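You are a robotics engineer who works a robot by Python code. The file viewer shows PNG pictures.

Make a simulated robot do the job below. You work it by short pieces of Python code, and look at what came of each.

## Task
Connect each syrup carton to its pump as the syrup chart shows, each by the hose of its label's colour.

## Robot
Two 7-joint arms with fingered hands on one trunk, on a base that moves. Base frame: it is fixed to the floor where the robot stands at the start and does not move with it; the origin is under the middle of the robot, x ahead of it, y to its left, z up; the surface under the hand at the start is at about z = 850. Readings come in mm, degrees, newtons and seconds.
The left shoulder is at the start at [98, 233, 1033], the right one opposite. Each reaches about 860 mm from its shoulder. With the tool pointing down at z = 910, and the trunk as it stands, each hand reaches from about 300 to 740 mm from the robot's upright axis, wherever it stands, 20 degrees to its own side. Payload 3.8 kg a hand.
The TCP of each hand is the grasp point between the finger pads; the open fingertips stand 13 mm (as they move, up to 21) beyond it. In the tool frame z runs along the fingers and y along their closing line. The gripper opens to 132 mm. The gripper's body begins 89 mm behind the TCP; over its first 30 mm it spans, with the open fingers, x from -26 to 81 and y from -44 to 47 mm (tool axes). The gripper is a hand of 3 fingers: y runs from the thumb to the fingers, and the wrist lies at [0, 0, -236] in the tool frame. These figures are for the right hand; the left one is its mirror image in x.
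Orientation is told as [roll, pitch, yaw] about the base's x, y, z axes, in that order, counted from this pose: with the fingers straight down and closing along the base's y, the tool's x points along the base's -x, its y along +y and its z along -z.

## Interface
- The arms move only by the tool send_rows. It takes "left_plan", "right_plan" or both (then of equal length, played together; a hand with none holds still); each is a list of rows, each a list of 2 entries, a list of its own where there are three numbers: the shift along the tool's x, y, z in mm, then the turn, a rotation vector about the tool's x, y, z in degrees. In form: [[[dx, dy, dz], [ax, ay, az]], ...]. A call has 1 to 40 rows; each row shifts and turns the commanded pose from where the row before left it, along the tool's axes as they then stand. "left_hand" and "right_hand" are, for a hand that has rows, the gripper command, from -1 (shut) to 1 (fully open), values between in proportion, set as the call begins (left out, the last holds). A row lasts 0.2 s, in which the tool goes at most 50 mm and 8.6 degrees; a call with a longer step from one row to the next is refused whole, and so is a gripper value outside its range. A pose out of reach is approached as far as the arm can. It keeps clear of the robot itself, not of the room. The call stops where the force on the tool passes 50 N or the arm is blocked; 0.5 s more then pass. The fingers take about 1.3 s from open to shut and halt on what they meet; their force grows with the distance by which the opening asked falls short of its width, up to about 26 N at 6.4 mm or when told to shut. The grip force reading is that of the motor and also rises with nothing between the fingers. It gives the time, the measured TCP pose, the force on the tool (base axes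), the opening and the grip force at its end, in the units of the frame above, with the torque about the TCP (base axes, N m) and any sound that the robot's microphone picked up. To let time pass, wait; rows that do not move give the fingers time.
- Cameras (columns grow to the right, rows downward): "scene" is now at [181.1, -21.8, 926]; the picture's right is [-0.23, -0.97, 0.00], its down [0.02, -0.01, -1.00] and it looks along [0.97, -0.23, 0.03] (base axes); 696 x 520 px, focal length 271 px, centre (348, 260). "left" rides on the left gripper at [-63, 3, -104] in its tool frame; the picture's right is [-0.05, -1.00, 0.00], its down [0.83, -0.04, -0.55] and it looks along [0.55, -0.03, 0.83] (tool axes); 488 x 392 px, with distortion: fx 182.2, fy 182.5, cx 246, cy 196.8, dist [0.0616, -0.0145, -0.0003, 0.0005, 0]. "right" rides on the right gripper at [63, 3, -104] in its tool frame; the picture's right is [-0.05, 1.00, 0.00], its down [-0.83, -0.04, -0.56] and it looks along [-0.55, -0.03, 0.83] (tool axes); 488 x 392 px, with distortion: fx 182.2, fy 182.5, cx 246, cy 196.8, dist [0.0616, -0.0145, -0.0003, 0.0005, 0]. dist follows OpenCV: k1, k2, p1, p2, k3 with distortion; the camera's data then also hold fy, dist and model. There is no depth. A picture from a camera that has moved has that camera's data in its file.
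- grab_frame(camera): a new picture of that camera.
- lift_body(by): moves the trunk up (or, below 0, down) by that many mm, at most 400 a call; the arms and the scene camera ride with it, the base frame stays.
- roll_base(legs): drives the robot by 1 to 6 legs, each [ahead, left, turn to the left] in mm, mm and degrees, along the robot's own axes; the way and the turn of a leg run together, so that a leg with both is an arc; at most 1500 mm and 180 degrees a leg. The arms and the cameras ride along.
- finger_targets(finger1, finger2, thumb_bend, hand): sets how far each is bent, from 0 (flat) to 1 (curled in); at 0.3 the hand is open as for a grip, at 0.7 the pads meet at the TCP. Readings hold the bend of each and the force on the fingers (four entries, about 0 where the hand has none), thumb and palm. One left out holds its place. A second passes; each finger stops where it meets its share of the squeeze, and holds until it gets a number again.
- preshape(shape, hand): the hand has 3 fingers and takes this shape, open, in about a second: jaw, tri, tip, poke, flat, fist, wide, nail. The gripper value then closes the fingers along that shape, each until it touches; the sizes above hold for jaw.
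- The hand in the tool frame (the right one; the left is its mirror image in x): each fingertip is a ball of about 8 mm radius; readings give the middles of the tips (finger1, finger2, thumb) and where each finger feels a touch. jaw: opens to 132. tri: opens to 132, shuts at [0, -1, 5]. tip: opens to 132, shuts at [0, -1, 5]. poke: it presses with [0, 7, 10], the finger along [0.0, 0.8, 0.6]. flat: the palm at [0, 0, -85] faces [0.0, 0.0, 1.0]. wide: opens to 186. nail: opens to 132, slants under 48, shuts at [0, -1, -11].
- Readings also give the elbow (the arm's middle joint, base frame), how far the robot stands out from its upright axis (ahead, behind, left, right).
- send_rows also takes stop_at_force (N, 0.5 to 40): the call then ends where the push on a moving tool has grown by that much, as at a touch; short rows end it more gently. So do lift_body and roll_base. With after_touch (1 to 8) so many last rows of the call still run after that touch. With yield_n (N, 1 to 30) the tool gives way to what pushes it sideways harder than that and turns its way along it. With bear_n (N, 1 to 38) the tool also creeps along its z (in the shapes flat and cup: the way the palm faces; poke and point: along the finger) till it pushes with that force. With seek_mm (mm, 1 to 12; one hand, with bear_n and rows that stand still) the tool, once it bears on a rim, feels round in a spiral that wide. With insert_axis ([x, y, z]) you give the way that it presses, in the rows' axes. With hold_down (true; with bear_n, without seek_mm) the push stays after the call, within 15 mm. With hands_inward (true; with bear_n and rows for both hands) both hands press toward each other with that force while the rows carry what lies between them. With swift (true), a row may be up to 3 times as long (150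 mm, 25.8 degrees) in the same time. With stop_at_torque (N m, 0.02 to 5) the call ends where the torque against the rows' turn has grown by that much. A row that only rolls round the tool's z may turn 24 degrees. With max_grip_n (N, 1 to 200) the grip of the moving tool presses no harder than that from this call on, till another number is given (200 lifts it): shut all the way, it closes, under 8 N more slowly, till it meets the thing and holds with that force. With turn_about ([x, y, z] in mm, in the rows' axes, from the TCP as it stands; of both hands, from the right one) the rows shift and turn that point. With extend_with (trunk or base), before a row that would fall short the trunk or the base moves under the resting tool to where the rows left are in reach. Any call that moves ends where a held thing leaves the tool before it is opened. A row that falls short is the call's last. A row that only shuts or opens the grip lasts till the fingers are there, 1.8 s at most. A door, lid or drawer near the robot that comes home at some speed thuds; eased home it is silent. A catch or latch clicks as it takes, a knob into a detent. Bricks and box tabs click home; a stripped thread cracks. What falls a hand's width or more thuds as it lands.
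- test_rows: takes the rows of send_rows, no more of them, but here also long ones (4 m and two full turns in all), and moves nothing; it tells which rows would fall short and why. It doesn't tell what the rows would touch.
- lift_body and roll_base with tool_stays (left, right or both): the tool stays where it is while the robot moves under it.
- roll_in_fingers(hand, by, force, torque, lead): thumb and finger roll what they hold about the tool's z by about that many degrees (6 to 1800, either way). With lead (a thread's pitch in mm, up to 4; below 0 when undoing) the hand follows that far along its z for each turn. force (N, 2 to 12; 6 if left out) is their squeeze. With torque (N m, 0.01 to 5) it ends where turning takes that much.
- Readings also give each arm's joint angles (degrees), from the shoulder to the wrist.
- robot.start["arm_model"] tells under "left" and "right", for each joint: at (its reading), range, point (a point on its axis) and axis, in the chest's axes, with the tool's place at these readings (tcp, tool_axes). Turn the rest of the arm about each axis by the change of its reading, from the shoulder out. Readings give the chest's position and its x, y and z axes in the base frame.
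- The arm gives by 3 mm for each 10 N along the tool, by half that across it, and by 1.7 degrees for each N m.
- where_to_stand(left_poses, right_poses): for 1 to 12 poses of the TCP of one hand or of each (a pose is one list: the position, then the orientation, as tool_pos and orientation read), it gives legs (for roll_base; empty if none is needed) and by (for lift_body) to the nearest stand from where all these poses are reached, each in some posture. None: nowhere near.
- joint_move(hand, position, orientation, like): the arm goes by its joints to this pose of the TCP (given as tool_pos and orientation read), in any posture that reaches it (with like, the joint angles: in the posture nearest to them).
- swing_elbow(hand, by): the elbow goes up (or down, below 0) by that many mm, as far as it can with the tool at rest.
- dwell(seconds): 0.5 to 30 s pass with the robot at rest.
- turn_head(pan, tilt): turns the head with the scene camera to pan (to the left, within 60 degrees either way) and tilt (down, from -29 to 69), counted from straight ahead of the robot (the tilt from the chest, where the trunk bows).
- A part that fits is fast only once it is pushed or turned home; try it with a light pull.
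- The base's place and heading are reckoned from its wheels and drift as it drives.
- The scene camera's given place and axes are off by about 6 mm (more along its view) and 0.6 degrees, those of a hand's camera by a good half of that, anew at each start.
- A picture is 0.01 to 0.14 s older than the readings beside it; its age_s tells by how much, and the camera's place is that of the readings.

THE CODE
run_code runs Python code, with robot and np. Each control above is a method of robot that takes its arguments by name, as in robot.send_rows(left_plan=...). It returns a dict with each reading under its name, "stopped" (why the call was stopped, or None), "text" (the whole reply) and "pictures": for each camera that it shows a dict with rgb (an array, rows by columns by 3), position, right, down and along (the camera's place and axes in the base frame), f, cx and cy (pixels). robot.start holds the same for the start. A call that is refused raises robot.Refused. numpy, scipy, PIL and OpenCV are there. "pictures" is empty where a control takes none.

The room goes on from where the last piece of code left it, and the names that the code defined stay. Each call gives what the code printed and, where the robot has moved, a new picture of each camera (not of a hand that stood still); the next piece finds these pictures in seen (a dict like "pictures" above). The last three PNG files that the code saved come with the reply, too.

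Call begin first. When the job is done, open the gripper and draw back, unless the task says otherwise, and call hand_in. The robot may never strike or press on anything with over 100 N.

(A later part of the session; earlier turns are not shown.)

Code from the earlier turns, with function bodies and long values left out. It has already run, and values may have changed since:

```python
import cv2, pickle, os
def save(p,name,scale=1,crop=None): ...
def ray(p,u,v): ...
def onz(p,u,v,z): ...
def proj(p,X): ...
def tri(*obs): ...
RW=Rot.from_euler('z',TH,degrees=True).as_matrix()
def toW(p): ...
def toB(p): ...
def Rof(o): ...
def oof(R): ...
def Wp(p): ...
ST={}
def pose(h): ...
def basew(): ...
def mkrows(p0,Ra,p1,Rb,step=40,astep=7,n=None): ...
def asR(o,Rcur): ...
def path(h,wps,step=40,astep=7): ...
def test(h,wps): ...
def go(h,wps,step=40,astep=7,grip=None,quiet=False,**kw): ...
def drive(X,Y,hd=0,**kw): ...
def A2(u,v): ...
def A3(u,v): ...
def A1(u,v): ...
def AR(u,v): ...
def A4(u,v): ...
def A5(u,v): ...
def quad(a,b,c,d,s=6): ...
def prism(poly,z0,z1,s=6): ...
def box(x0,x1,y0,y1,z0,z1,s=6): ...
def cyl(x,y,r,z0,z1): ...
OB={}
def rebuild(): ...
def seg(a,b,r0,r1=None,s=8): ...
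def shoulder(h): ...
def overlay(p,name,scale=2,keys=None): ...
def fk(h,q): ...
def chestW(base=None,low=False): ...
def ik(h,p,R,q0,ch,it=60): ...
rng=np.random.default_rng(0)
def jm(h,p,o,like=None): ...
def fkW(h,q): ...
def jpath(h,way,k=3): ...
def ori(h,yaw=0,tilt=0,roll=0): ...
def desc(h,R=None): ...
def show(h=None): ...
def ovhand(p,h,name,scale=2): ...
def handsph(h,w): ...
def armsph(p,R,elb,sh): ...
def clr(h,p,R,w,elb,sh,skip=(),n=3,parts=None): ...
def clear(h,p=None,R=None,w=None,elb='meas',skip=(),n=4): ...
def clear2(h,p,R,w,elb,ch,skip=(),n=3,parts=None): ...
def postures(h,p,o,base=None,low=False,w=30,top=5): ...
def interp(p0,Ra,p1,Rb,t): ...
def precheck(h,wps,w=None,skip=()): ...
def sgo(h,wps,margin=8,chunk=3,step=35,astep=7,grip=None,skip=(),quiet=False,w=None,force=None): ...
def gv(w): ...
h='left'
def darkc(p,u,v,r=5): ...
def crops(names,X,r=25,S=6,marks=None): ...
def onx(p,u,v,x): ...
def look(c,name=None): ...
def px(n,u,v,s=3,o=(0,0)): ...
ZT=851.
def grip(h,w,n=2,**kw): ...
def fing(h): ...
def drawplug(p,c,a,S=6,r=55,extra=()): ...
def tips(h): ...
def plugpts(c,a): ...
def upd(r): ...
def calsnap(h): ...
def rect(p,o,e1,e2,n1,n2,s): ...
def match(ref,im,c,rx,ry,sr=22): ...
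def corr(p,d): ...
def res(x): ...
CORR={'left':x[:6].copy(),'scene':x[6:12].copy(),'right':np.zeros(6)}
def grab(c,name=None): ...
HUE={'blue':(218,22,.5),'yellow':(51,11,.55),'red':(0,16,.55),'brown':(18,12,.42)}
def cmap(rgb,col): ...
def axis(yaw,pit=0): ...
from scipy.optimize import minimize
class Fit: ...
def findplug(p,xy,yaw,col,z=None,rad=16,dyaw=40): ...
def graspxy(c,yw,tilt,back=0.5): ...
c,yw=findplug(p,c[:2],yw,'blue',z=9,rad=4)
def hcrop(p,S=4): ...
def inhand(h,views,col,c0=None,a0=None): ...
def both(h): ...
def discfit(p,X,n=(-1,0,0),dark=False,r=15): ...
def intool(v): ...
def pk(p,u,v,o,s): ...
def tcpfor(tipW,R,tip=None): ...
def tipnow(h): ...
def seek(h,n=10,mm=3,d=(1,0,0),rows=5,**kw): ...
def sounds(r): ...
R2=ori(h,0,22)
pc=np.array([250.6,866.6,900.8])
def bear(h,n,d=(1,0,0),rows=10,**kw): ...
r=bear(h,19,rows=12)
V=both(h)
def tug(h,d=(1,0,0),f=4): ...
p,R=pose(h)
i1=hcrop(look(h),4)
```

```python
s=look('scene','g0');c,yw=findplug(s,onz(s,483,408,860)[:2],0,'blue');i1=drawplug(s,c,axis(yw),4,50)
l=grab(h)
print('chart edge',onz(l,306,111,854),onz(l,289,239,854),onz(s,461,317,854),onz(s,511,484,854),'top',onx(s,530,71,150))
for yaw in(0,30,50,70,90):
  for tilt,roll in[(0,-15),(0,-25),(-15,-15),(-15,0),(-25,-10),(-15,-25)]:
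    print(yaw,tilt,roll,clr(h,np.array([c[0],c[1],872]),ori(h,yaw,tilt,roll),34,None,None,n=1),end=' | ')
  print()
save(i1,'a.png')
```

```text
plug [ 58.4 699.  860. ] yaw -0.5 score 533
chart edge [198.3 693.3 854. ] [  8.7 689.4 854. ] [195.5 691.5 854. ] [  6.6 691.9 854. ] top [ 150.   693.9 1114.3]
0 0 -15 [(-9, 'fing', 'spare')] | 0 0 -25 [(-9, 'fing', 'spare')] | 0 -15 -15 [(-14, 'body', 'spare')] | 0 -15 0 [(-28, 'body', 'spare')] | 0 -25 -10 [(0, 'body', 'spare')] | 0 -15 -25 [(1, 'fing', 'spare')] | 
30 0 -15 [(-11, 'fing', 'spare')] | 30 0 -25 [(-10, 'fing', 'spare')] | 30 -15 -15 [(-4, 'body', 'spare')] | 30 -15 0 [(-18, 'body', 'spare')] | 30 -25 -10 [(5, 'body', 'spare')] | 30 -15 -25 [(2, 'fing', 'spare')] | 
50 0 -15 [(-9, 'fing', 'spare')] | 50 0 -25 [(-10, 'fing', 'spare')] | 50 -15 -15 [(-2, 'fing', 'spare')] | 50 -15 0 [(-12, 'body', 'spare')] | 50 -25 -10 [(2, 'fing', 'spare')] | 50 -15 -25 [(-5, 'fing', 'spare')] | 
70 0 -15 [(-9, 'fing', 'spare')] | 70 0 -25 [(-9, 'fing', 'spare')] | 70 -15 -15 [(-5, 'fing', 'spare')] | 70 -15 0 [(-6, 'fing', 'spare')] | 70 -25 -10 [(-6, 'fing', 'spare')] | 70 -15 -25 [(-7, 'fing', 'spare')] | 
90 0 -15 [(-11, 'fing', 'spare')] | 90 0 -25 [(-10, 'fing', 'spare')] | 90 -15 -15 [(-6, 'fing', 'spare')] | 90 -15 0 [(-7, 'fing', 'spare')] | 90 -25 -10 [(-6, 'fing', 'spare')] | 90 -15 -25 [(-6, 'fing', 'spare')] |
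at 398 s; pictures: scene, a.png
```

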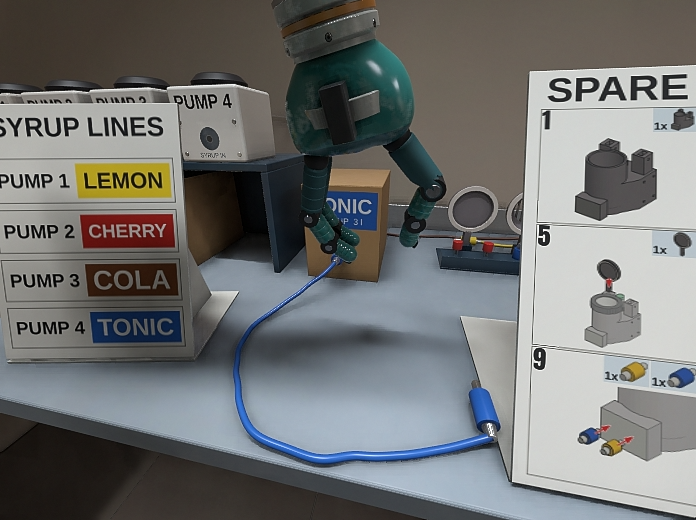

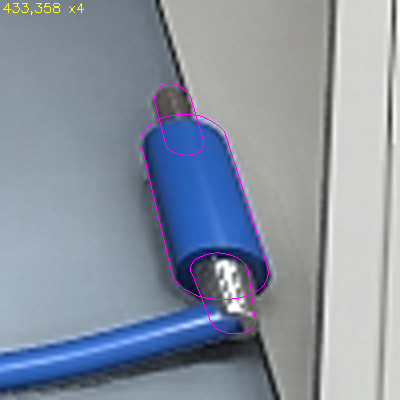

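```python
def setspare(y):
    OB['spare']=np.vstack([quad((8,y,852),(8,y-470,852),(151,y-470,1116),(151,y,1116)),box(8,197,y-470,y,851,853.5),quad((180,y-68,856),(180,y-400,856),(120,y-400,1050),(120,y-68,1050))]);rebuild()
setspare(693)
def ztcp(R,w,gap=0.7,zt=None):
    y=w/2+8;T=np.array([[-12,y,5.2],[12,y,5.2],[0,-y,4.3]]);return (ZT if zt is None else zt)+9.7+gap-(T@R.T)[:,2].min()
Rg=ori(h,15,-20,-12);w=36
pg=np.array([63,704,ztcp(Rg,w)]);print(pg,clr(h,pg,Rg,w,None,None),np.array([0,-26,4])@Rg.T+pg)
wps=[(pg+[35,60,60],Rg),(pg+[15,15,32],Rg),(pg+[0,0,8],Rg)]
print(precheck(h,wps,w))
assert sgo(h,wps[:2],grip=gv(w),margin=4,quiet=True)
p=look(h);c,yw=findplug(p,(58,699),0,'blue',rad=4,dyaw=10)
assert sgo(h,wps[2:],margin=2,force=3,step=8)
p=look(h);save(drawplug(p,c,axis(yw),4,60),'a.png')
```

```text
[ 63.  704.  875.6] [(4, 'body', 'spare'), (13, 'fing', 'spare'), (32, 'cam', 'spare')] [ 68.5 678.3 877.3]
([((42, 'fing', 'spare'), [83.0, 38.0, -68.0, 88.0, -75.0, 82.0, -12.0]), ((16, 'fing', 'spare'), [82.0, 31.0, -71.0, 88.0, -79.0, 78.0, -8.0]), ((2, 'body', 'spare'), [81.0, 29.0, -73.0, 88.0, -81.0, 75.0, -6.0])], 0)
plug [ 49.4 698.4 860. ] yaw -0.1 score 283
left pos [ 62.7 704.2 885.2] yaw/tilt/roll [ 14.9 -20.  -11.9] F [ 0.   0.  -0.2] w 34.4 gf 0.1 elb [  22. 1048. 1124.] q [ 80.  29. -72.  88. -82.  76.  -6.]
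    clear [(2, 'body', 'spare'), (8, 'fing', 'spare'), (34, 'cam', 'spare')]
at 404 s; pictures: scene, left, a.png
```

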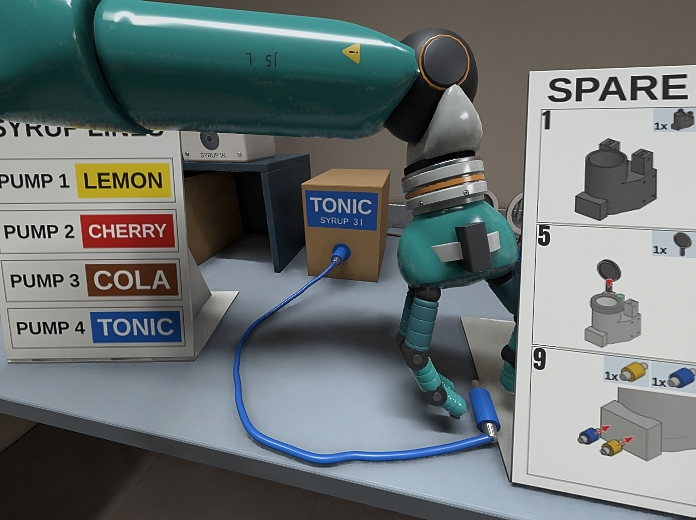

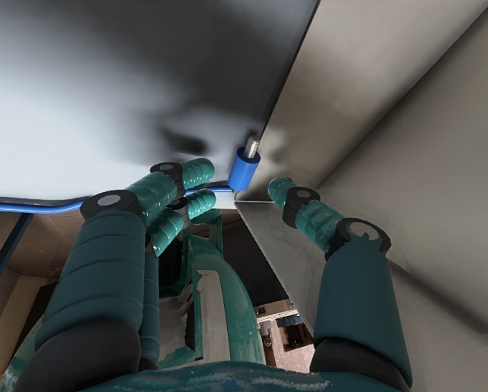

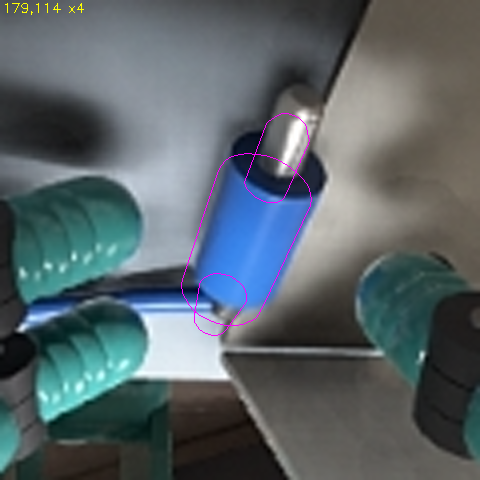

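```python
def cmap(rgb,col):
    hsv=cv2.cvtColor(rgb.astype(np.float32)/255,cv2.COLOR_RGB2HSV);h0,dh,s0=HUE[col]
    d=np.abs((hsv[...,0]-h0+180)%360-180)
    m=np.clip((hsv[...,1]-s0)/.2,-1,1);m=np.minimum(m,np.clip((dh-d)/5,-1,1))
    teal=(np.abs(hsv[...,0]-172)<24)&(hsv[...,1]>.3)
    m[teal]=-0.05
    dark=(hsv[...,2]<.22)&(d<dh*1.6)&(hsv[...,1]>s0*.7);m[dark]=np.maximum(m[dark],0.5)
    return m
s=grab('scene');l=p
print([onz(s,u,v,z).round() for u,v,z in[(492,439,860),(470,443,858),(450,448,856),(400,456,854),(340,460,854)]])
p0,R=pose(h)
assert sgo(h,[(p0+[12,25,22],R),(p0+[20,70,45],R)],margin=2,quiet=True)
Rg=ori(h,90,-8)
assert sgo(h,[([50,780,930],ori(h,70,-10)),([26,735,895],Rg)],grip=gv(30))
p=look(h,'g2');save(p,'a.png',3,(150,110,340,270))
```

```text
[array([ 33., 698., 860.]), array([ 28., 715., 858.]), array([ 22., 730., 856.]), array([ 11., 767., 854.]), array([ -0., 811., 854.])]
left pos [ 25.4 735.7 896.9] yaw/tilt/roll [89.9 -8.1  0.1] F [ 0.6 -0.  -0.4] w 29.9 gf 0.2 elb [  27. 1066. 1167.] q [ 87.  34. -79. 112. -98.  76.  96.]
    clear [(31, 'fing', 'spare'), (46, 'body', 'spare'), (55, 'cam', 'spare')]
at 410 s; pictures: scene, left, a.png
```

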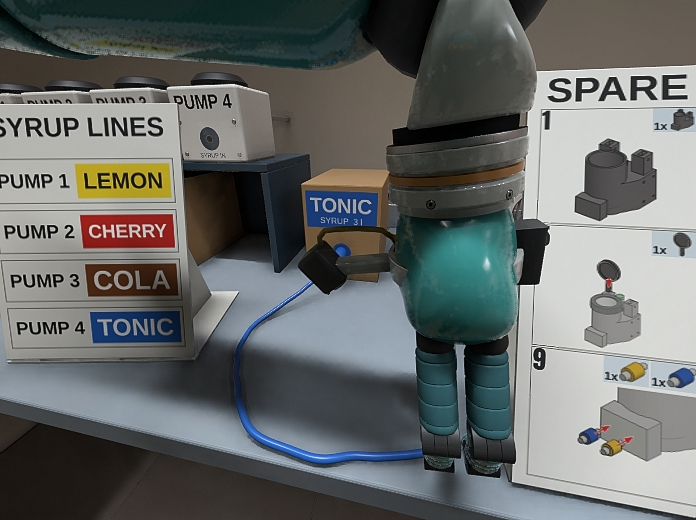

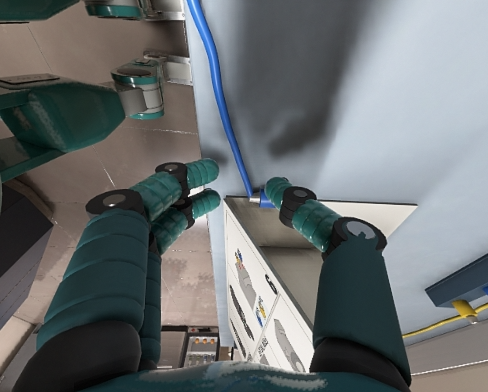

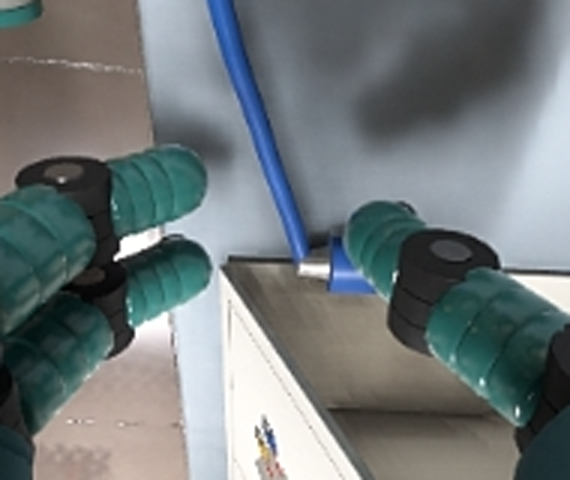

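```python
Rg=ori(h,105,-2);pg=np.array([24,724,ztcp(Rg,30,0)])
print(precheck(h,[(pg,Rg)]))
go(h,[(pg+[0,0,12],Rg)],quiet=True,step=10,stop_at_force=3)
go(h,[(pg-[0,0,3],Rg)],step=1.5,stop_at_force=1.5)
grip(h,0,n=8,max_grip_n=5);fing(h);i1=hcrop(grab(h))
go(h,[(pg+[6,12,30],Rg)],step=6,quiet=True);fing(h);i2=hcrop(grab(h))
save(np.hstack([i1,i2]),'a.png')
```

```text
([((7, 'fing', 'spare'), [87.0, 27.0, -83.0, 106.0, -100.0, 79.0, 112.0])], 0)
left pos [ 23.5 723.3 865.5] yaw/tilt/roll [105.   -2.1   0. ] F [0.8 0.8 0. ] w 29.9 gf 0.0 elb [  29. 1026. 1156.] q [  88.   27.  -83.  106. -100.   79.  112.]
    clear [(7, 'fing', 'spare'), (24, 'body', 'spare'), (30, 'cam', 'spare')]
STOPPED stopped in row 10 (left hand): the force on the tool changed by as much as was asked; the commanded pose now lies on the row's line, as far along as the tool got
 w 0.0 gf 5.2 ff [0.4, 0.0, 0.0, 0.0, 3.1, 0.0] tips [[-12.1, 7.7, 6.7], [11.0, 6.5, 6.5], [0.0, -9.2, 6.2]] touch [[-16.2, 5.8, 15.8], None, [-4.9, -11.2, 16.2]]
 w 0.0 gf 5.2 ff [0.0, 0.0, 0.1, 0.1, 0.0, 0.0] tips [[-12.1, 7.7, 6.7], [11.0, 6.5, 6.5], [-0.5, -8.4, 6.2]] touch None
at 418 s; pictures: scene, left, a.png
```

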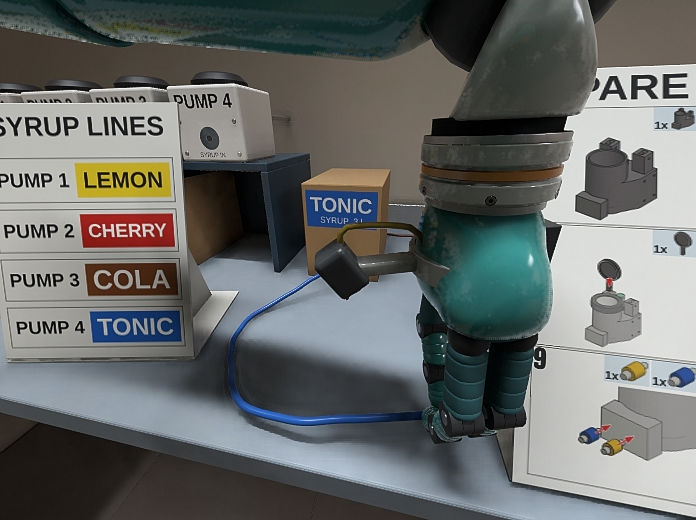

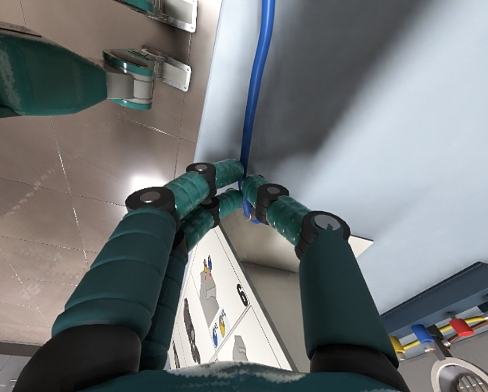

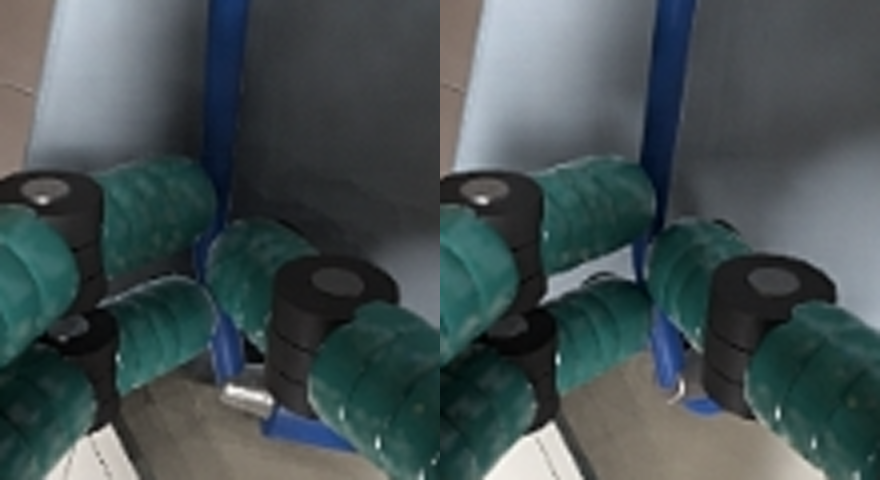

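```python
assert sgo(h,[([35,790,960],ori(h,100,-5)),([40,840,1060],ori(h,90,-15))],step=25);fing(h)
def iks(h,p,R,base=None,N=40):
    ch=chestW(base);out=[]
    for i in range(N):
        q0=[rng.uniform(20,140),rng.uniform(20,110),rng.uniform(-110,-20),rng.uniform(60,130),rng.uniform(-160,160),rng.uniform(-80,100),rng.uniform(-160,160)]
        q,e,ok=ik(h,p,R,q0,ch)
        if ok and q[2]<10 and all(abs(q-s[1]).max()>40 for s in out): out.append((clear2(h,np.array(p,float),R,30,e,ch,n=1)[0],q,e))
    for s in out[:7]: print('  ',s[0],s[1].round(),s[2].round())
for b in[(-350,930,0)]:
  for yw in(-90,-120):
    print(b,yw);iks('right',[40,815,1020],ori('right',yw,-70),b)
  print('ins');iks('right',[243,1067,1066],ori('right',0,20),(-300,1000,0),N=10)
```

```text
left pos [  40.1  840.9 1061.7] yaw/tilt/roll [ 90.  -15.   -0.1] F [ 0.3  0.2 -0.3] w 0.0 gf 5.1 elb [ -31. 1191. 1246.] q [ 91.  61. -60. 122. -75.  82.  82.]
    clear [(127, 'cam', 'chart'), (148, 'fing', 'spare'), (157, 'body', 'chart')]
 w 0.0 gf 5.1 ff [0.0, 0.0, 0.0, 0.1, 0.1, 0.0] tips [[-12.1, 7.7, 6.7], [11.0, 6.5, 6.5], [-0.5, -8.4, 6.2]] touch None
(-350, 930, 0) -90
   (22, 'cam', 'spare') [  35.   66.  -28.  112.  131.  -55. -155.] [-199.  415. 1072.]
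   (22, 'cam', 'spare') [ 76.  83. -86. 114.  -6.  39. -13.] [-166.  412. 1221.]
   (22, 'cam', 'spare') [ 102.   80. -120.  113. -163.  -41.  145.] [-143.  438. 1280.]
   (22, 'cam', 'spare') [ 29.  53. -13. 112. -63.  67.  35.] [-205.  450. 1006.]
(-350, 930, 0) -120
   (64, 'fing', 'spare') [ 60.  91. -74. 138. -25.  -4.  13.] [-217.  387. 1214.]
   (64, 'fing', 'spare') [ 50.  89. -61. 137.  36.  -4. -49.] [-225.  383. 1193.]
   (64, 'fing', 'spare') [  47.   89.  -58.  137. -133.    5.  120.] [-228.  382. 1187.]
   (64, 'fing', 'spare') [  16.   63.  -14.  136.   79.  -36. -102.] [-269.  409. 1031.]
   (64, 'fing', 'spare') [  13.   38.    0.  136. -104.   62.   70.] [-278.  491.  930.]
   (64, 'fing', 'spare') [ 109.   86. -132.  137.  101.   21. -110.] [-177.  423. 1297.]
   (64, 'fing', 'spare') [  69.   91.  -84.  138.  127.    6. -139.] [-212.  391. 1227.]
ins
   (2, 'fing', 'pump4') [104.  21. -68.  71.  76. -91. 161.] [  45.  795. 1245.]
   (2, 'fing', 'pump4') [111.  24. -80.  72. -93.  83. -18.] [  37.  795. 1284.]
at 423 s; pictures: scene, left
```

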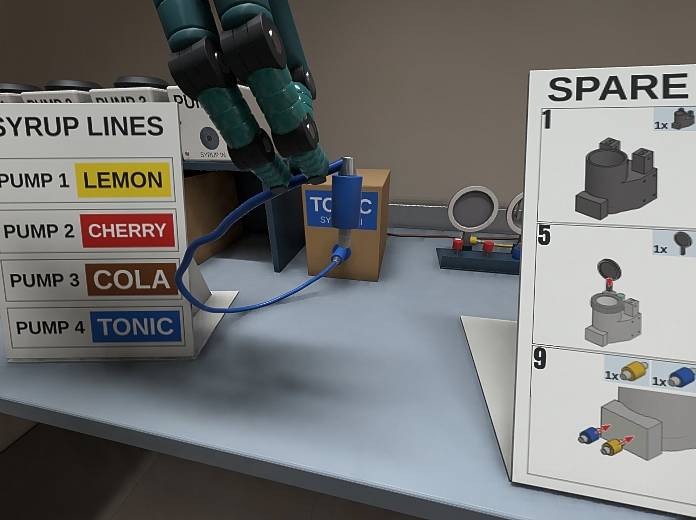

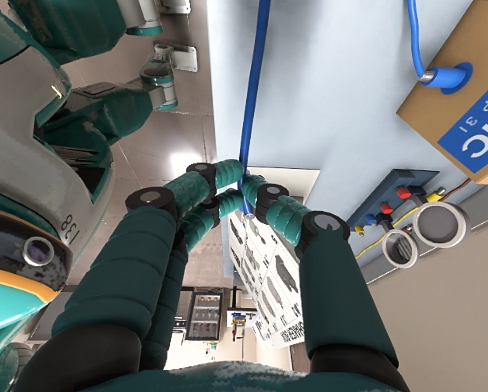

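```python
drive(-370,930,0,tool_stays='left')
upd(robot.turn_head(pan=-20,tilt=12))
show()
g='right';Rh=ori(g,-90,-70)
wps=[([0,560,1230],ori(g,-40,10)),([10,650,1150],ori(g,-90,-35)),([35,740,1075],Rh)]
print(precheck(g,wps,40));test(g,wps);
```

```text
base [-368.3  930.2   -0.3] None
left pos [  40.1  841.1 1061.4] yaw/tilt/roll [ 89.9 -15.2  -0.1] F [ 0.7 -0.7  0.3] w 0.0 gf 4.4 elb [ -23. 1193. 1248.] q [101.  31. -67.  92. -80.  82.  83.]
    clear [(126, 'cam', 'chart'), (148, 'fing', 'spare'), (155, 'upper', 'chart')]
right pos [   5.9  614.5 1291.1] yaw/tilt/roll [-0.  50.2  0.1] F [ 0.7  0.4 -0.4] w 19.5 gf 0.0 elb [-336.  397. 1313.] q [ 35. 111.  22. 128. -81.  81. -37.]
    clear [(213, 'fing', 'spare'), (313, 'body', 'spare'), (320, 'cam', 'spare')]
([((164, 'fing', 'spare'), [3.0, 142.0, 19.0, 98.0, -46.0, 86.0, -29.0]), ((105, 'fing', 'spare'), [-13.0, 135.0, 16.0, 98.0, -12.0, 71.0, 3.0]), ((36, 'fing', 'spare'), [-57.0, 137.0, 39.0, 97.0, 24.0, 62.0, -32.0])], 0)
every row is in reach
right fingertips at the last pose, as now bent (base frame): [[1020.0, 454.0, 1063.0], [1028.0, 457.0, 1086.0], [1036.0, 420.0, 1075.0]]
at 434 s; pictures: scene, right
```

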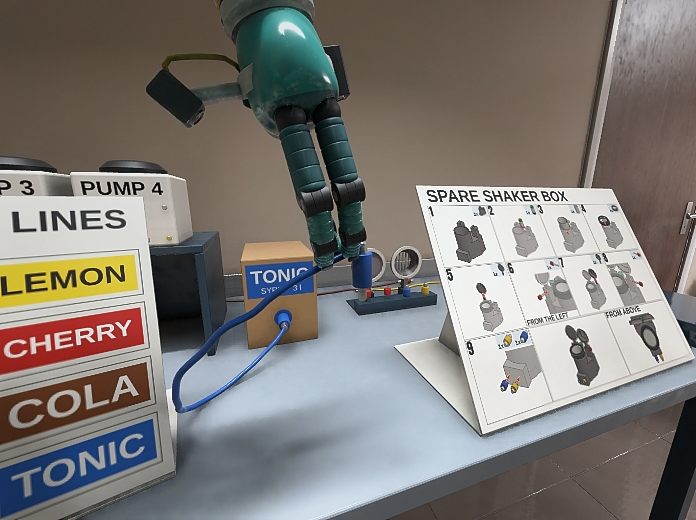

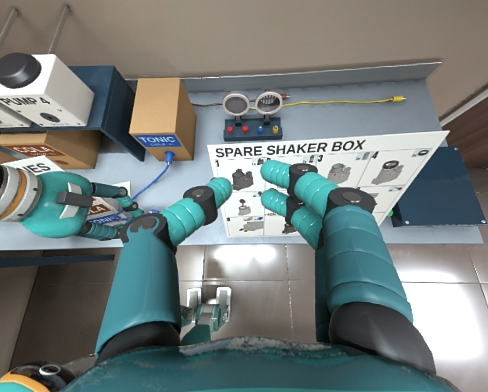

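```python
def repost(h,like=(100,70,-70,110,-85,85,-20),p=None,R=None):
    p0,Ra=pose(h);p=p0 if p is None else np.array(p,float);R=Ra if R is None else R
    q,e,ok=ik(h,p,R,like,chestW());print('aim',q.round(),e.round(),ok,clear2(h,p,R,ST[h+'_grip_width'],e,chestW(),n=1))
    assert ok
    r=upd(robot.joint_move(hand=h,position=toB(p).tolist(),orientation=oof(RW@R).tolist(),like=q.tolist()));show(h)
repost(g,p=[60,600,1290],R=ori(g,-10,40))
assert sgo(g,[([20,590,1220],ori(g,-50,5)),([10,660,1150],ori(g,-90,-35)),([38,750,1075],Rh)],grip=gv(44))
upd(robot.dwell(seconds=1))
s=grab('scene','h1s');r_=grab(g,'h1r');l=grab(h,'h1l')
X=np.array([40,815,1040.]);save(np.hstack([crops(['h1s'],X,45,5,list(tips(g))+list(tips(h))),crops(['h1r'],X,45,5,[X]),crops(['h1l'],X,45,5,[X])]),'a.png')
```

```text
aim [113.  96. -61. 117. -87.  95. -32.] [-252.  417. 1333.] True [(183, 'fing', 'spare')]
right pos [  61.2  600.8 1289.6] yaw/tilt/roll [-10.   39.9   0.1] F [ 0.2  0.3 -0.5] w 19.5 gf 0.1 elb [-251.  417. 1334.] q [110.  94. -58. 116. -87.  95. -32.]
    clear [(182, 'fing', 'spare'), (279, 'body', 'spare'), (286, 'cam', 'spare')]
right pos [  38.5  750.3 1075.1] yaw/tilt/roll [-90.  -69.9   0. ] F [ 0.3 -0.4 -0.5] w 43.2 gf 0.0 elb [-219.  397. 1234.] q [ 72.  90. -75. 106.  -9.  55.  -5.]
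    clear [(35, 'fing', 'spare'), (50, 'cam', 'spare'), (55, 'body', 'spare')]
at 451 s; pictures: scene, right, a.png
```

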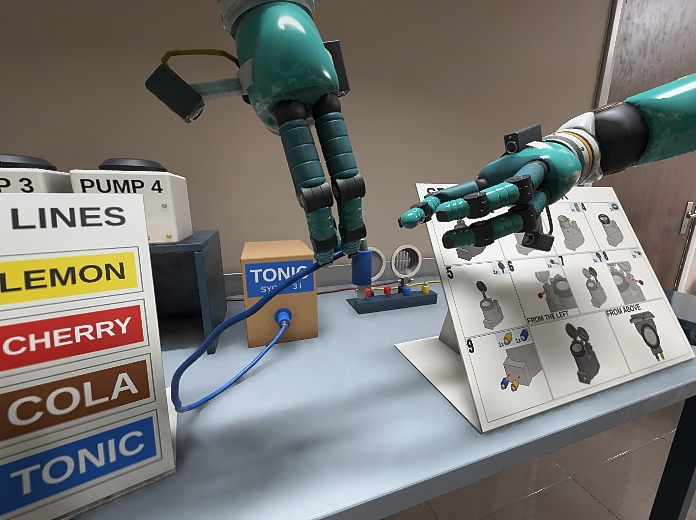

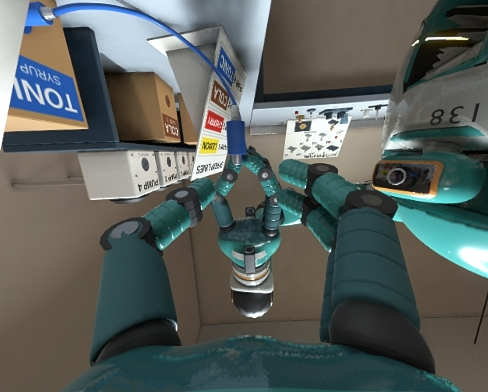

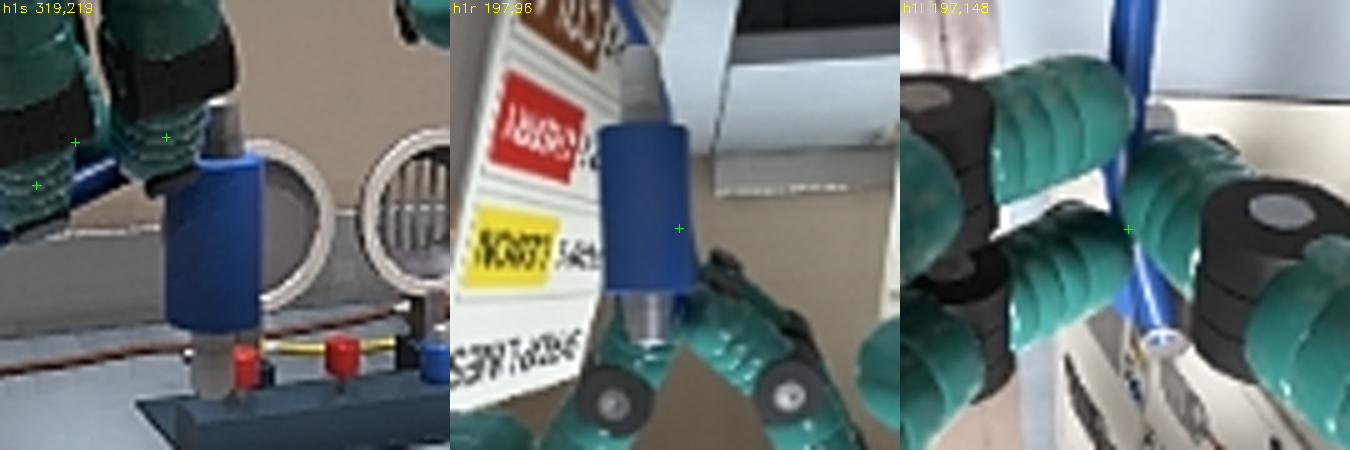

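```python
print('ferrule top',tri(px('h1s',226,102,5,(319,219)),px('h1l',1160-900,340,5,(197,148))),tri(px('h1s',226,102,5,(319,219)),px('h1r',651-450,340,5,(197,96))),tips(h))
assert sgo(h,[([40,841,1063],ori(h,90,0))],quiet=True,astep=3)
upd(robot.dwell(seconds=1.5))
s=grab('scene','h1s');r_=grab(g,'h1r');l=grab(h,'h1l')
def hangfit(views,c0,col):
    Fs=[Fit(p,c0,col,r=50) for p in views];f=lambda x:-sum(F.score(x,[0,0,-1]) for F in Fs)
    G=min((f(c0+np.array(d)),d) for d in[(a,b,c) for a in(-8,0,8) for b in(-8,0,8) for c in(-8,0,8)]);x=c0+G[1]
    for _ in range(2): x=minimize(f,x,method='Nelder-Mead',options=dict(initial_simplex=np.vstack([x,x+np.eye(3)*2]),xatol=.1,fatol=.3)).x
    return x
cc=hangfit([s,r_],np.array([44,813,1033.]),'blue');print(cc,tips(h))
save(np.hstack([drawplug(p,cc,[0,0,-1],5,45) for p in(s,r_,l)]),'a.png')
```

```text
ferrule top (array([  45.8,  812.7, 1060.7]), [0.1, 0.1]) (array([  46.6,  812.4, 1060.7]), [0.2, 0.2]) [[  32.9  850.3 1051.1]
 [  34.   828.1 1057.3]
 [  49.   839.2 1054.6]]
[  45.8  815.7 1032.4] [[  34.2  853.1 1057.5]
 [  33.5  829.8 1056.7]
 [  46.6  841.3 1057.7]]
at 456 s; pictures: scene, left, a.png
```

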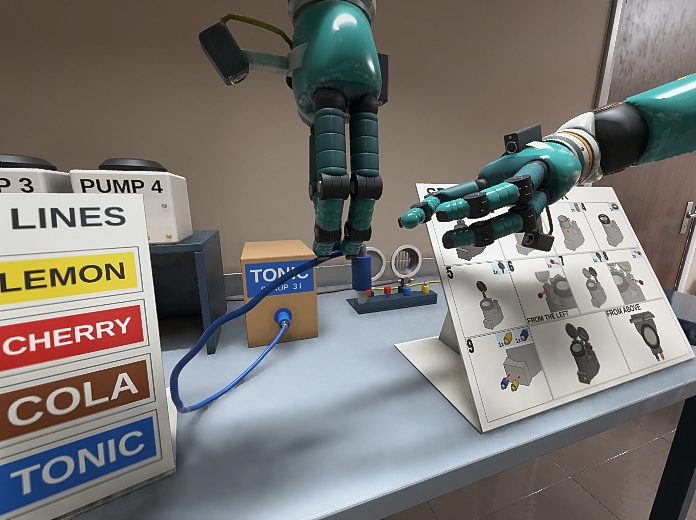

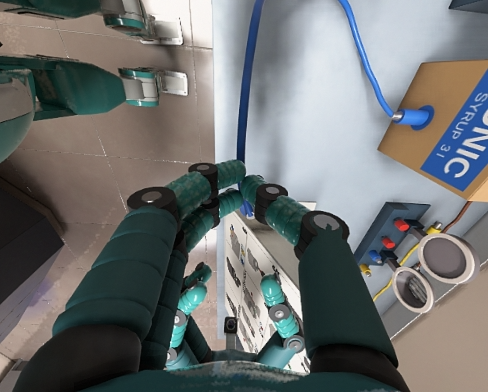

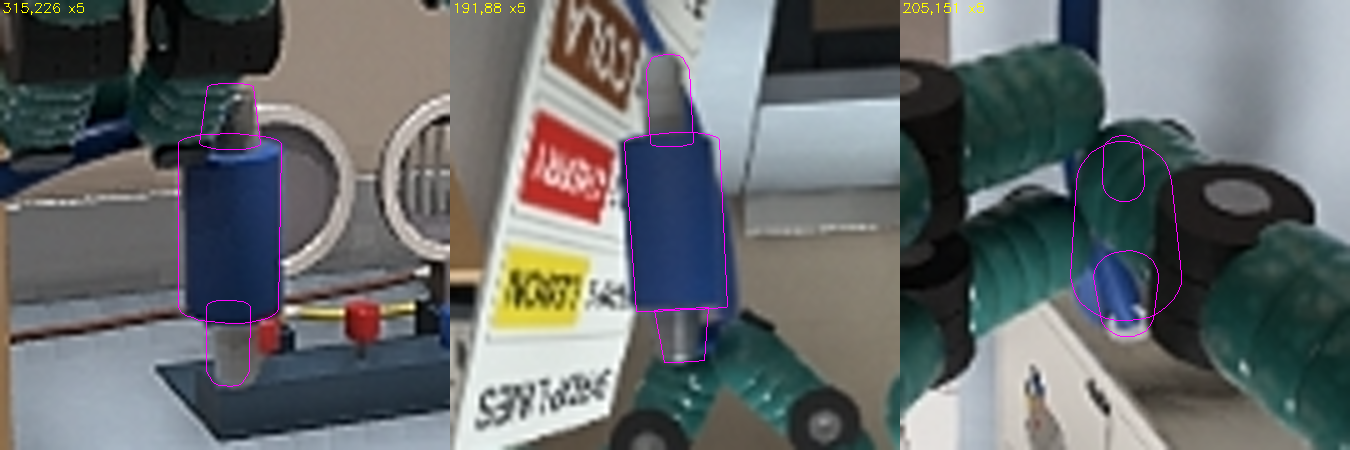

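```python
Rh=ori(g,-90,-76);cc=np.array([46.2,814.3,1032.]);pg=cc+[0,0,5]-Rh@[0,-0.7,5.3]
go(g,[(pg+[0,-30,3],Rh)],quiet=True,step=20)
go(g,[(pg,Rh)],step=6,quiet=True);go(g,[(pg,Rh)],step=6)
s=look('scene','h2s');r_=grab(g,'h2r');print(tips(g))
save(np.hstack([drawplug(p,cc,[0,0,-1],5,55,tips(g)) for p in(s,r_)]),'a.png')
```

```text
right pos [  45.4  807.9 1037.7] yaw/tilt/roll [-89.9 -75.8   0.1] F [ 0.1 -0.4  0.1] w 43.2 gf 0.1 elb [-185.  416. 1195.] q [ 68.  80. -76. 106.  -4.  46. -13.]
    clear [(19, 'cam', 'spare'), (26, 'body', 'spare'), (38, 'fing', 'spare')]
[[  15.2  809.3 1025.2]
 [  15.5  815.4 1048.3]
 [  76.3  811.7 1037. ]]
at 461 s; pictures: scene, right, a.png
```

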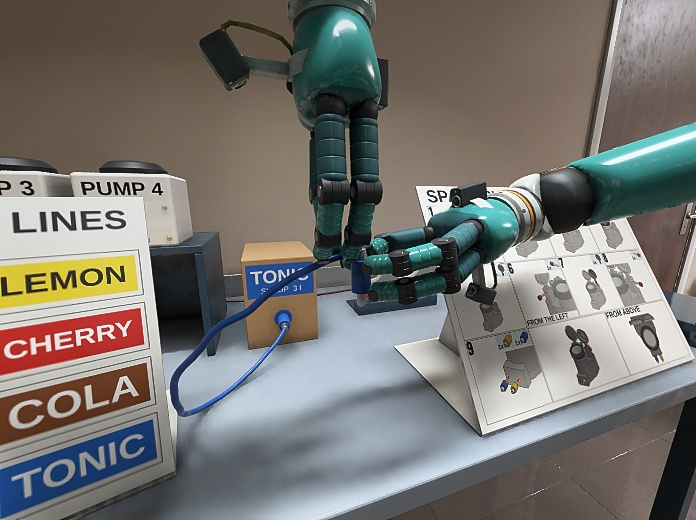

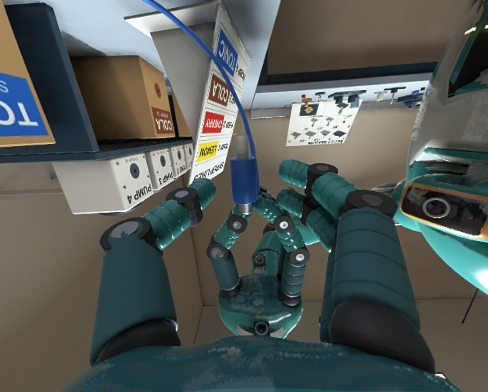

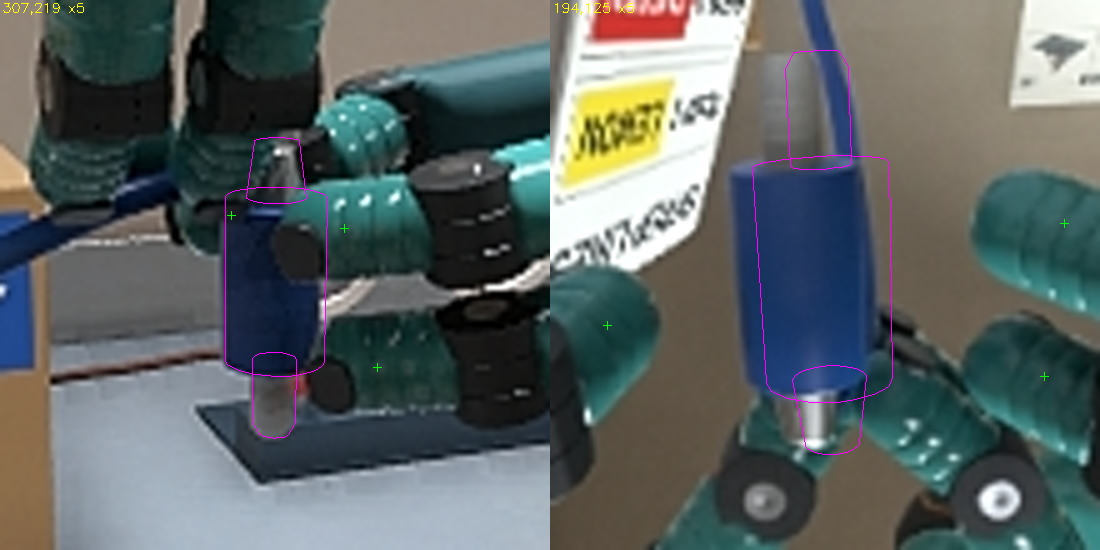

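```python
CORR['right']=np.array([3.2,0,0,0,0,0.])
def nudge(h,d,**kw):
    p,R=pose(h);return upd(robot.send_rows(**{h+'_plan':[[(R.T@np.array(d,float)).tolist(),[0,0,0]],[[0,0,0],[0,0,0]]]},**kw))
nudge(g,[0.5,2,0.3])
grip(g,0,n=8,max_grip_n=5);fing(g);print(tips(g))
i1=hcrop(grab(g))
grip(h,40,n=3)
go(h,[([40,850,1110],None),([20,900,1230],ori(h,50,20)),([30,1130,1290],ori(h,0,45))],quiet=True)
show();fing(g)
V=both(g);save(np.hstack([i1,hcrop(V[1][0]),crops(['h2s'],cc,40,6,[])*0+drawplug(V[0][0],cc,[0,0,-1],6,40)]),'a.png')
```

```text
w 13.1 gf 4.8 ff [1.9, 0.0, 0.1, 0.1, 4.1, 0.0] tips [[12.2, 15.8, 4.9], [-11.8, 13.2, 5.8], [0.4, -17.2, 3.4]] touch [[12.5, 10.0, 6.1], [-14.1, 10.2, 10.9], [-1.2, -10.0, 3.8]]
[[  30.3  811.6 1024. ]
 [  32.8  818.4 1047. ]
 [  63.2  813.1 1036. ]]
left pos [  30.3 1129.6 1289.1] yaw/tilt/roll [ 0.  45.  -0.1] F [ 0.2 -0.3 -1. ] w 40.1 gf 0.0 elb [-224. 1407. 1387.] q [132.  85. -75. 128. -85.  87. -16.]
    clear [(192, 'fing', 'chart'), (267, 'fing', 'pump3'), (269, 'fing', 'pump4')]
right pos [  47.5  809.  1038. ] yaw/tilt/roll [-90.  -75.9   0.2] F [ 0.1 -0.   0.8] w 13.1 gf 5.1 elb [-183.  418. 1194.] q [ 67.  79. -76. 105.  -5.  46. -13.]
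    clear [(17, 'cam', 'spare'), (25, 'body', 'spare'), (37, 'fing', 'spare')]
 w 13.1 gf 5.1 ff [2.1, 3.0, 0.1, 0.0, 5.2, 0.0] tips [[12.0, 15.3, 4.9], [-11.9, 11.3, 5.9], [0.4, -17.2, 3.4]] touch [[11.8, 9.0, 6.5], [-9.8, 5.3, 3.8], [-0.7, -10.5, 4.0]]
at 470 s; pictures: scene, right, left, a.png
```

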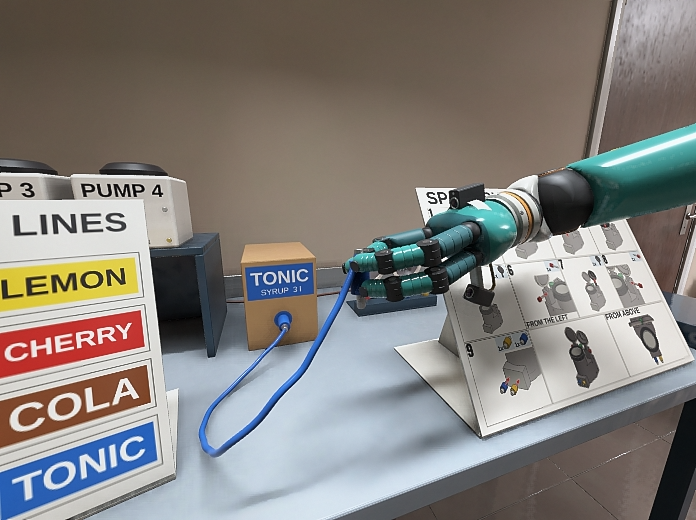

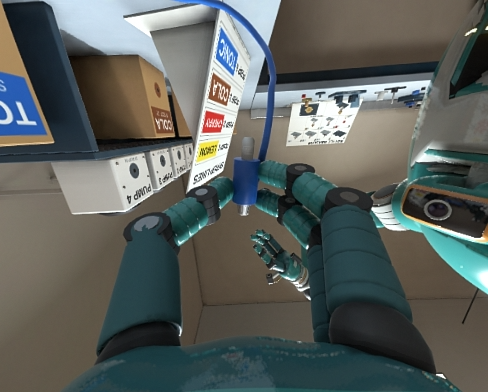

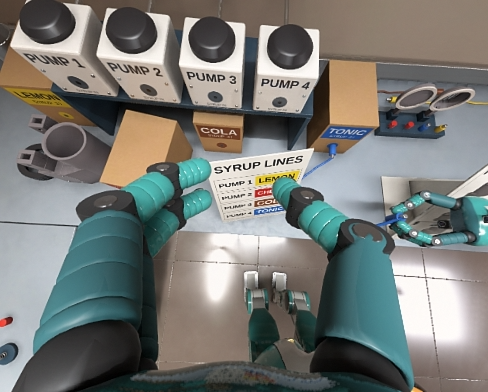

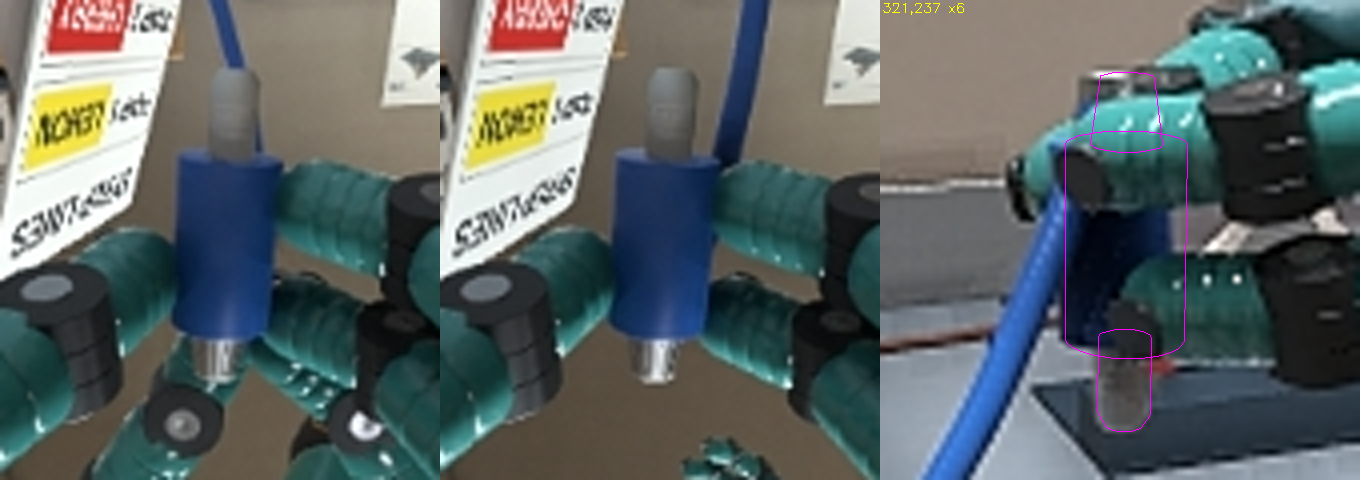

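```python
T=[intool(v) for v in V]
tipR,e1=tri(pk(T[0],1124-880,430,(321,237),6),pk(T[1],672-440,70,(190,120),4))
ferR,e2=tri(pk(T[0],1112-880,72,(321,237),6),pk(T[1],656-440,377,(190,120),4))
aR=(tipR-ferR)/np.linalg.norm(tipR-ferR);print(tipR,e1,ferR,e2,np.linalg.norm(tipR-ferR),aR.round(3).tolist(),np.degrees(np.arcsin(aR[2])))
wps=[([60,850,1070],ori(g,-70,-35)),([150,900,1120],ori(g,-10,14))]
print(precheck(g,wps))
go(g,wps,step=35,astep=8,quiet=True)
drive(-285,1010,0,tool_stays='right');upd(robot.turn_head(pan=-15,tilt=12))
show();fing(g)
```

```text
[30.7  7.  15. ] [0.2, 0.2] [-21.    1.3   2.1] [0.3, 0.3] 53.54578057514875 [0.965, 0.105, 0.24] 13.894370431089474
([((19, 'cam', 'spare'), [106.0, 64.0, -93.0, 96.0, -39.0, 65.0, 21.0]), ((54, 'cam', 'spare'), [123.0, 39.0, -95.0, 81.0, -71.0, 79.0, -16.0])], 0)
base [-288.3 1012.5   -0.5] None
left pos [ 113.1 1210.6 1289.7] yaw/tilt/roll [ 0.2 44.9 -0.1] F [ 0.2  0.5 -0.1] w 40.1 gf 0.0 elb [-140. 1490. 1385.] q [133.  85. -75. 128. -84.  88. -16.]
    clear [(174, 'fing', 'chart'), (200, 'fing', 'pump3'), (212, 'fing', 'pump2')]
right pos [ 147.2  900.  1121.2] yaw/tilt/roll [-10.   13.6  -0.1] F [ 0.6  0.2 -0.4] w 13.0 gf 5.4 elb [ -32.  638. 1382.] q [126.  59. -95. 110. -72.  79.  -7.]
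    clear [(83, 'fing', 'chart'), (133, 'fing', 'pump4'), (136, 'body', 'chart')]
 w 13.0 gf 5.4 ff [1.9, 3.2, 0.0, 0.0, 5.0, 0.0] tips [[12.0, 15.3, 4.9], [-11.9, 11.3, 5.9], [0.4, -17.2, 3.4]] touch [[11.4, 9.0, 6.5], [-9.4, 6.0, 3.7], [-1.7, -10.4, 4.7]]
at 478 s; pictures: scene, right, left
```

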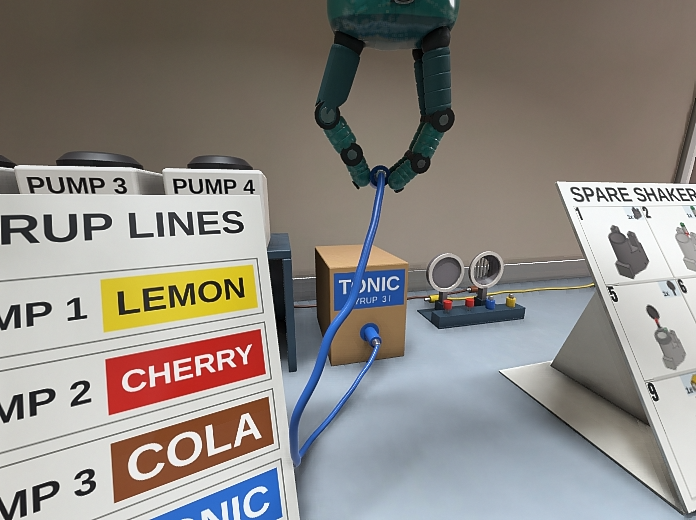

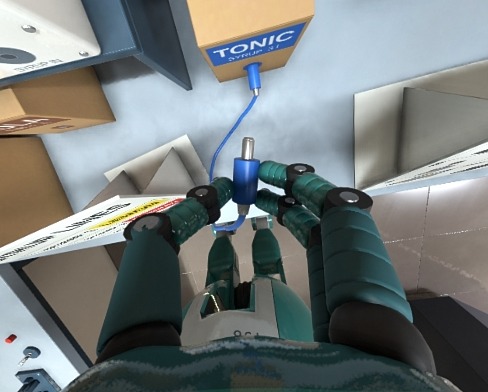

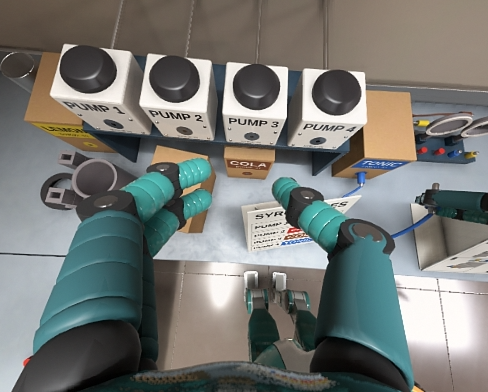

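```python
for k in ['shelf','chart','cola','cherry','lemon','cast','ring','glass']+['pump%d'%i for i in(1,2,3,4)]+['pipe%d'%i for i in(1,2,3,4)]: OB[k]=OB[k]+[4,-5,-2]
rebuild()
go(h,[([150,1230,1200],ori(h,-25,50))],quiet=True)
l0=look(h)
wps=[([205,930,1130],ori(g,6,20)),([208,1060,1095],ori(g,6,38))]
print(precheck(g,wps))
go(g,wps,quiet=True,step=25)
r_=look(g,'p4r');l=grab(h,'p4l');show(g)
X0=np.array([270,1066,1060.]);D=[discfit(p,X0) for p in(r_,l0,l)];print([d[0] for d in D],tri((r_,*D[0][1]),(l0,*D[1][1])))
save(cv2.resize(np.hstack([d[2] for d in D]),None,fx=2,fy=2),'a.png')
```

```text
([((74, 'fing', 'chart'), [124.0, 55.0, -93.0, 101.0, -78.0, 74.0, -25.0]), ((24, 'fing', 'chart'), [127.0, 35.0, -97.0, 104.0, -101.0, 67.0, 5.0])], 0)
right pos [ 207.6 1060.6 1094.2] yaw/tilt/roll [ 6.1 38.   0.2] F [-0.2 -0.3  0.9] w 12.1 gf 4.5 elb [  11.  764. 1372.] q [ 126.   35.  -96.  104. -102.   67.    5.]
    clear [(24, 'fing', 'chart'), (39, 'fing', 'pump4'), (56, 'cam', 'chart')]
[array([ 270. , 1055.6, 1072.5]), array([ 270. , 1067.9, 1075.8]), array([ 270. , 1069.1, 1075.8])] (array([ 278.6, 1056.2, 1059.6]), [1.7, 1.7])
at 483 s; pictures: scene, right, left, a.png
```

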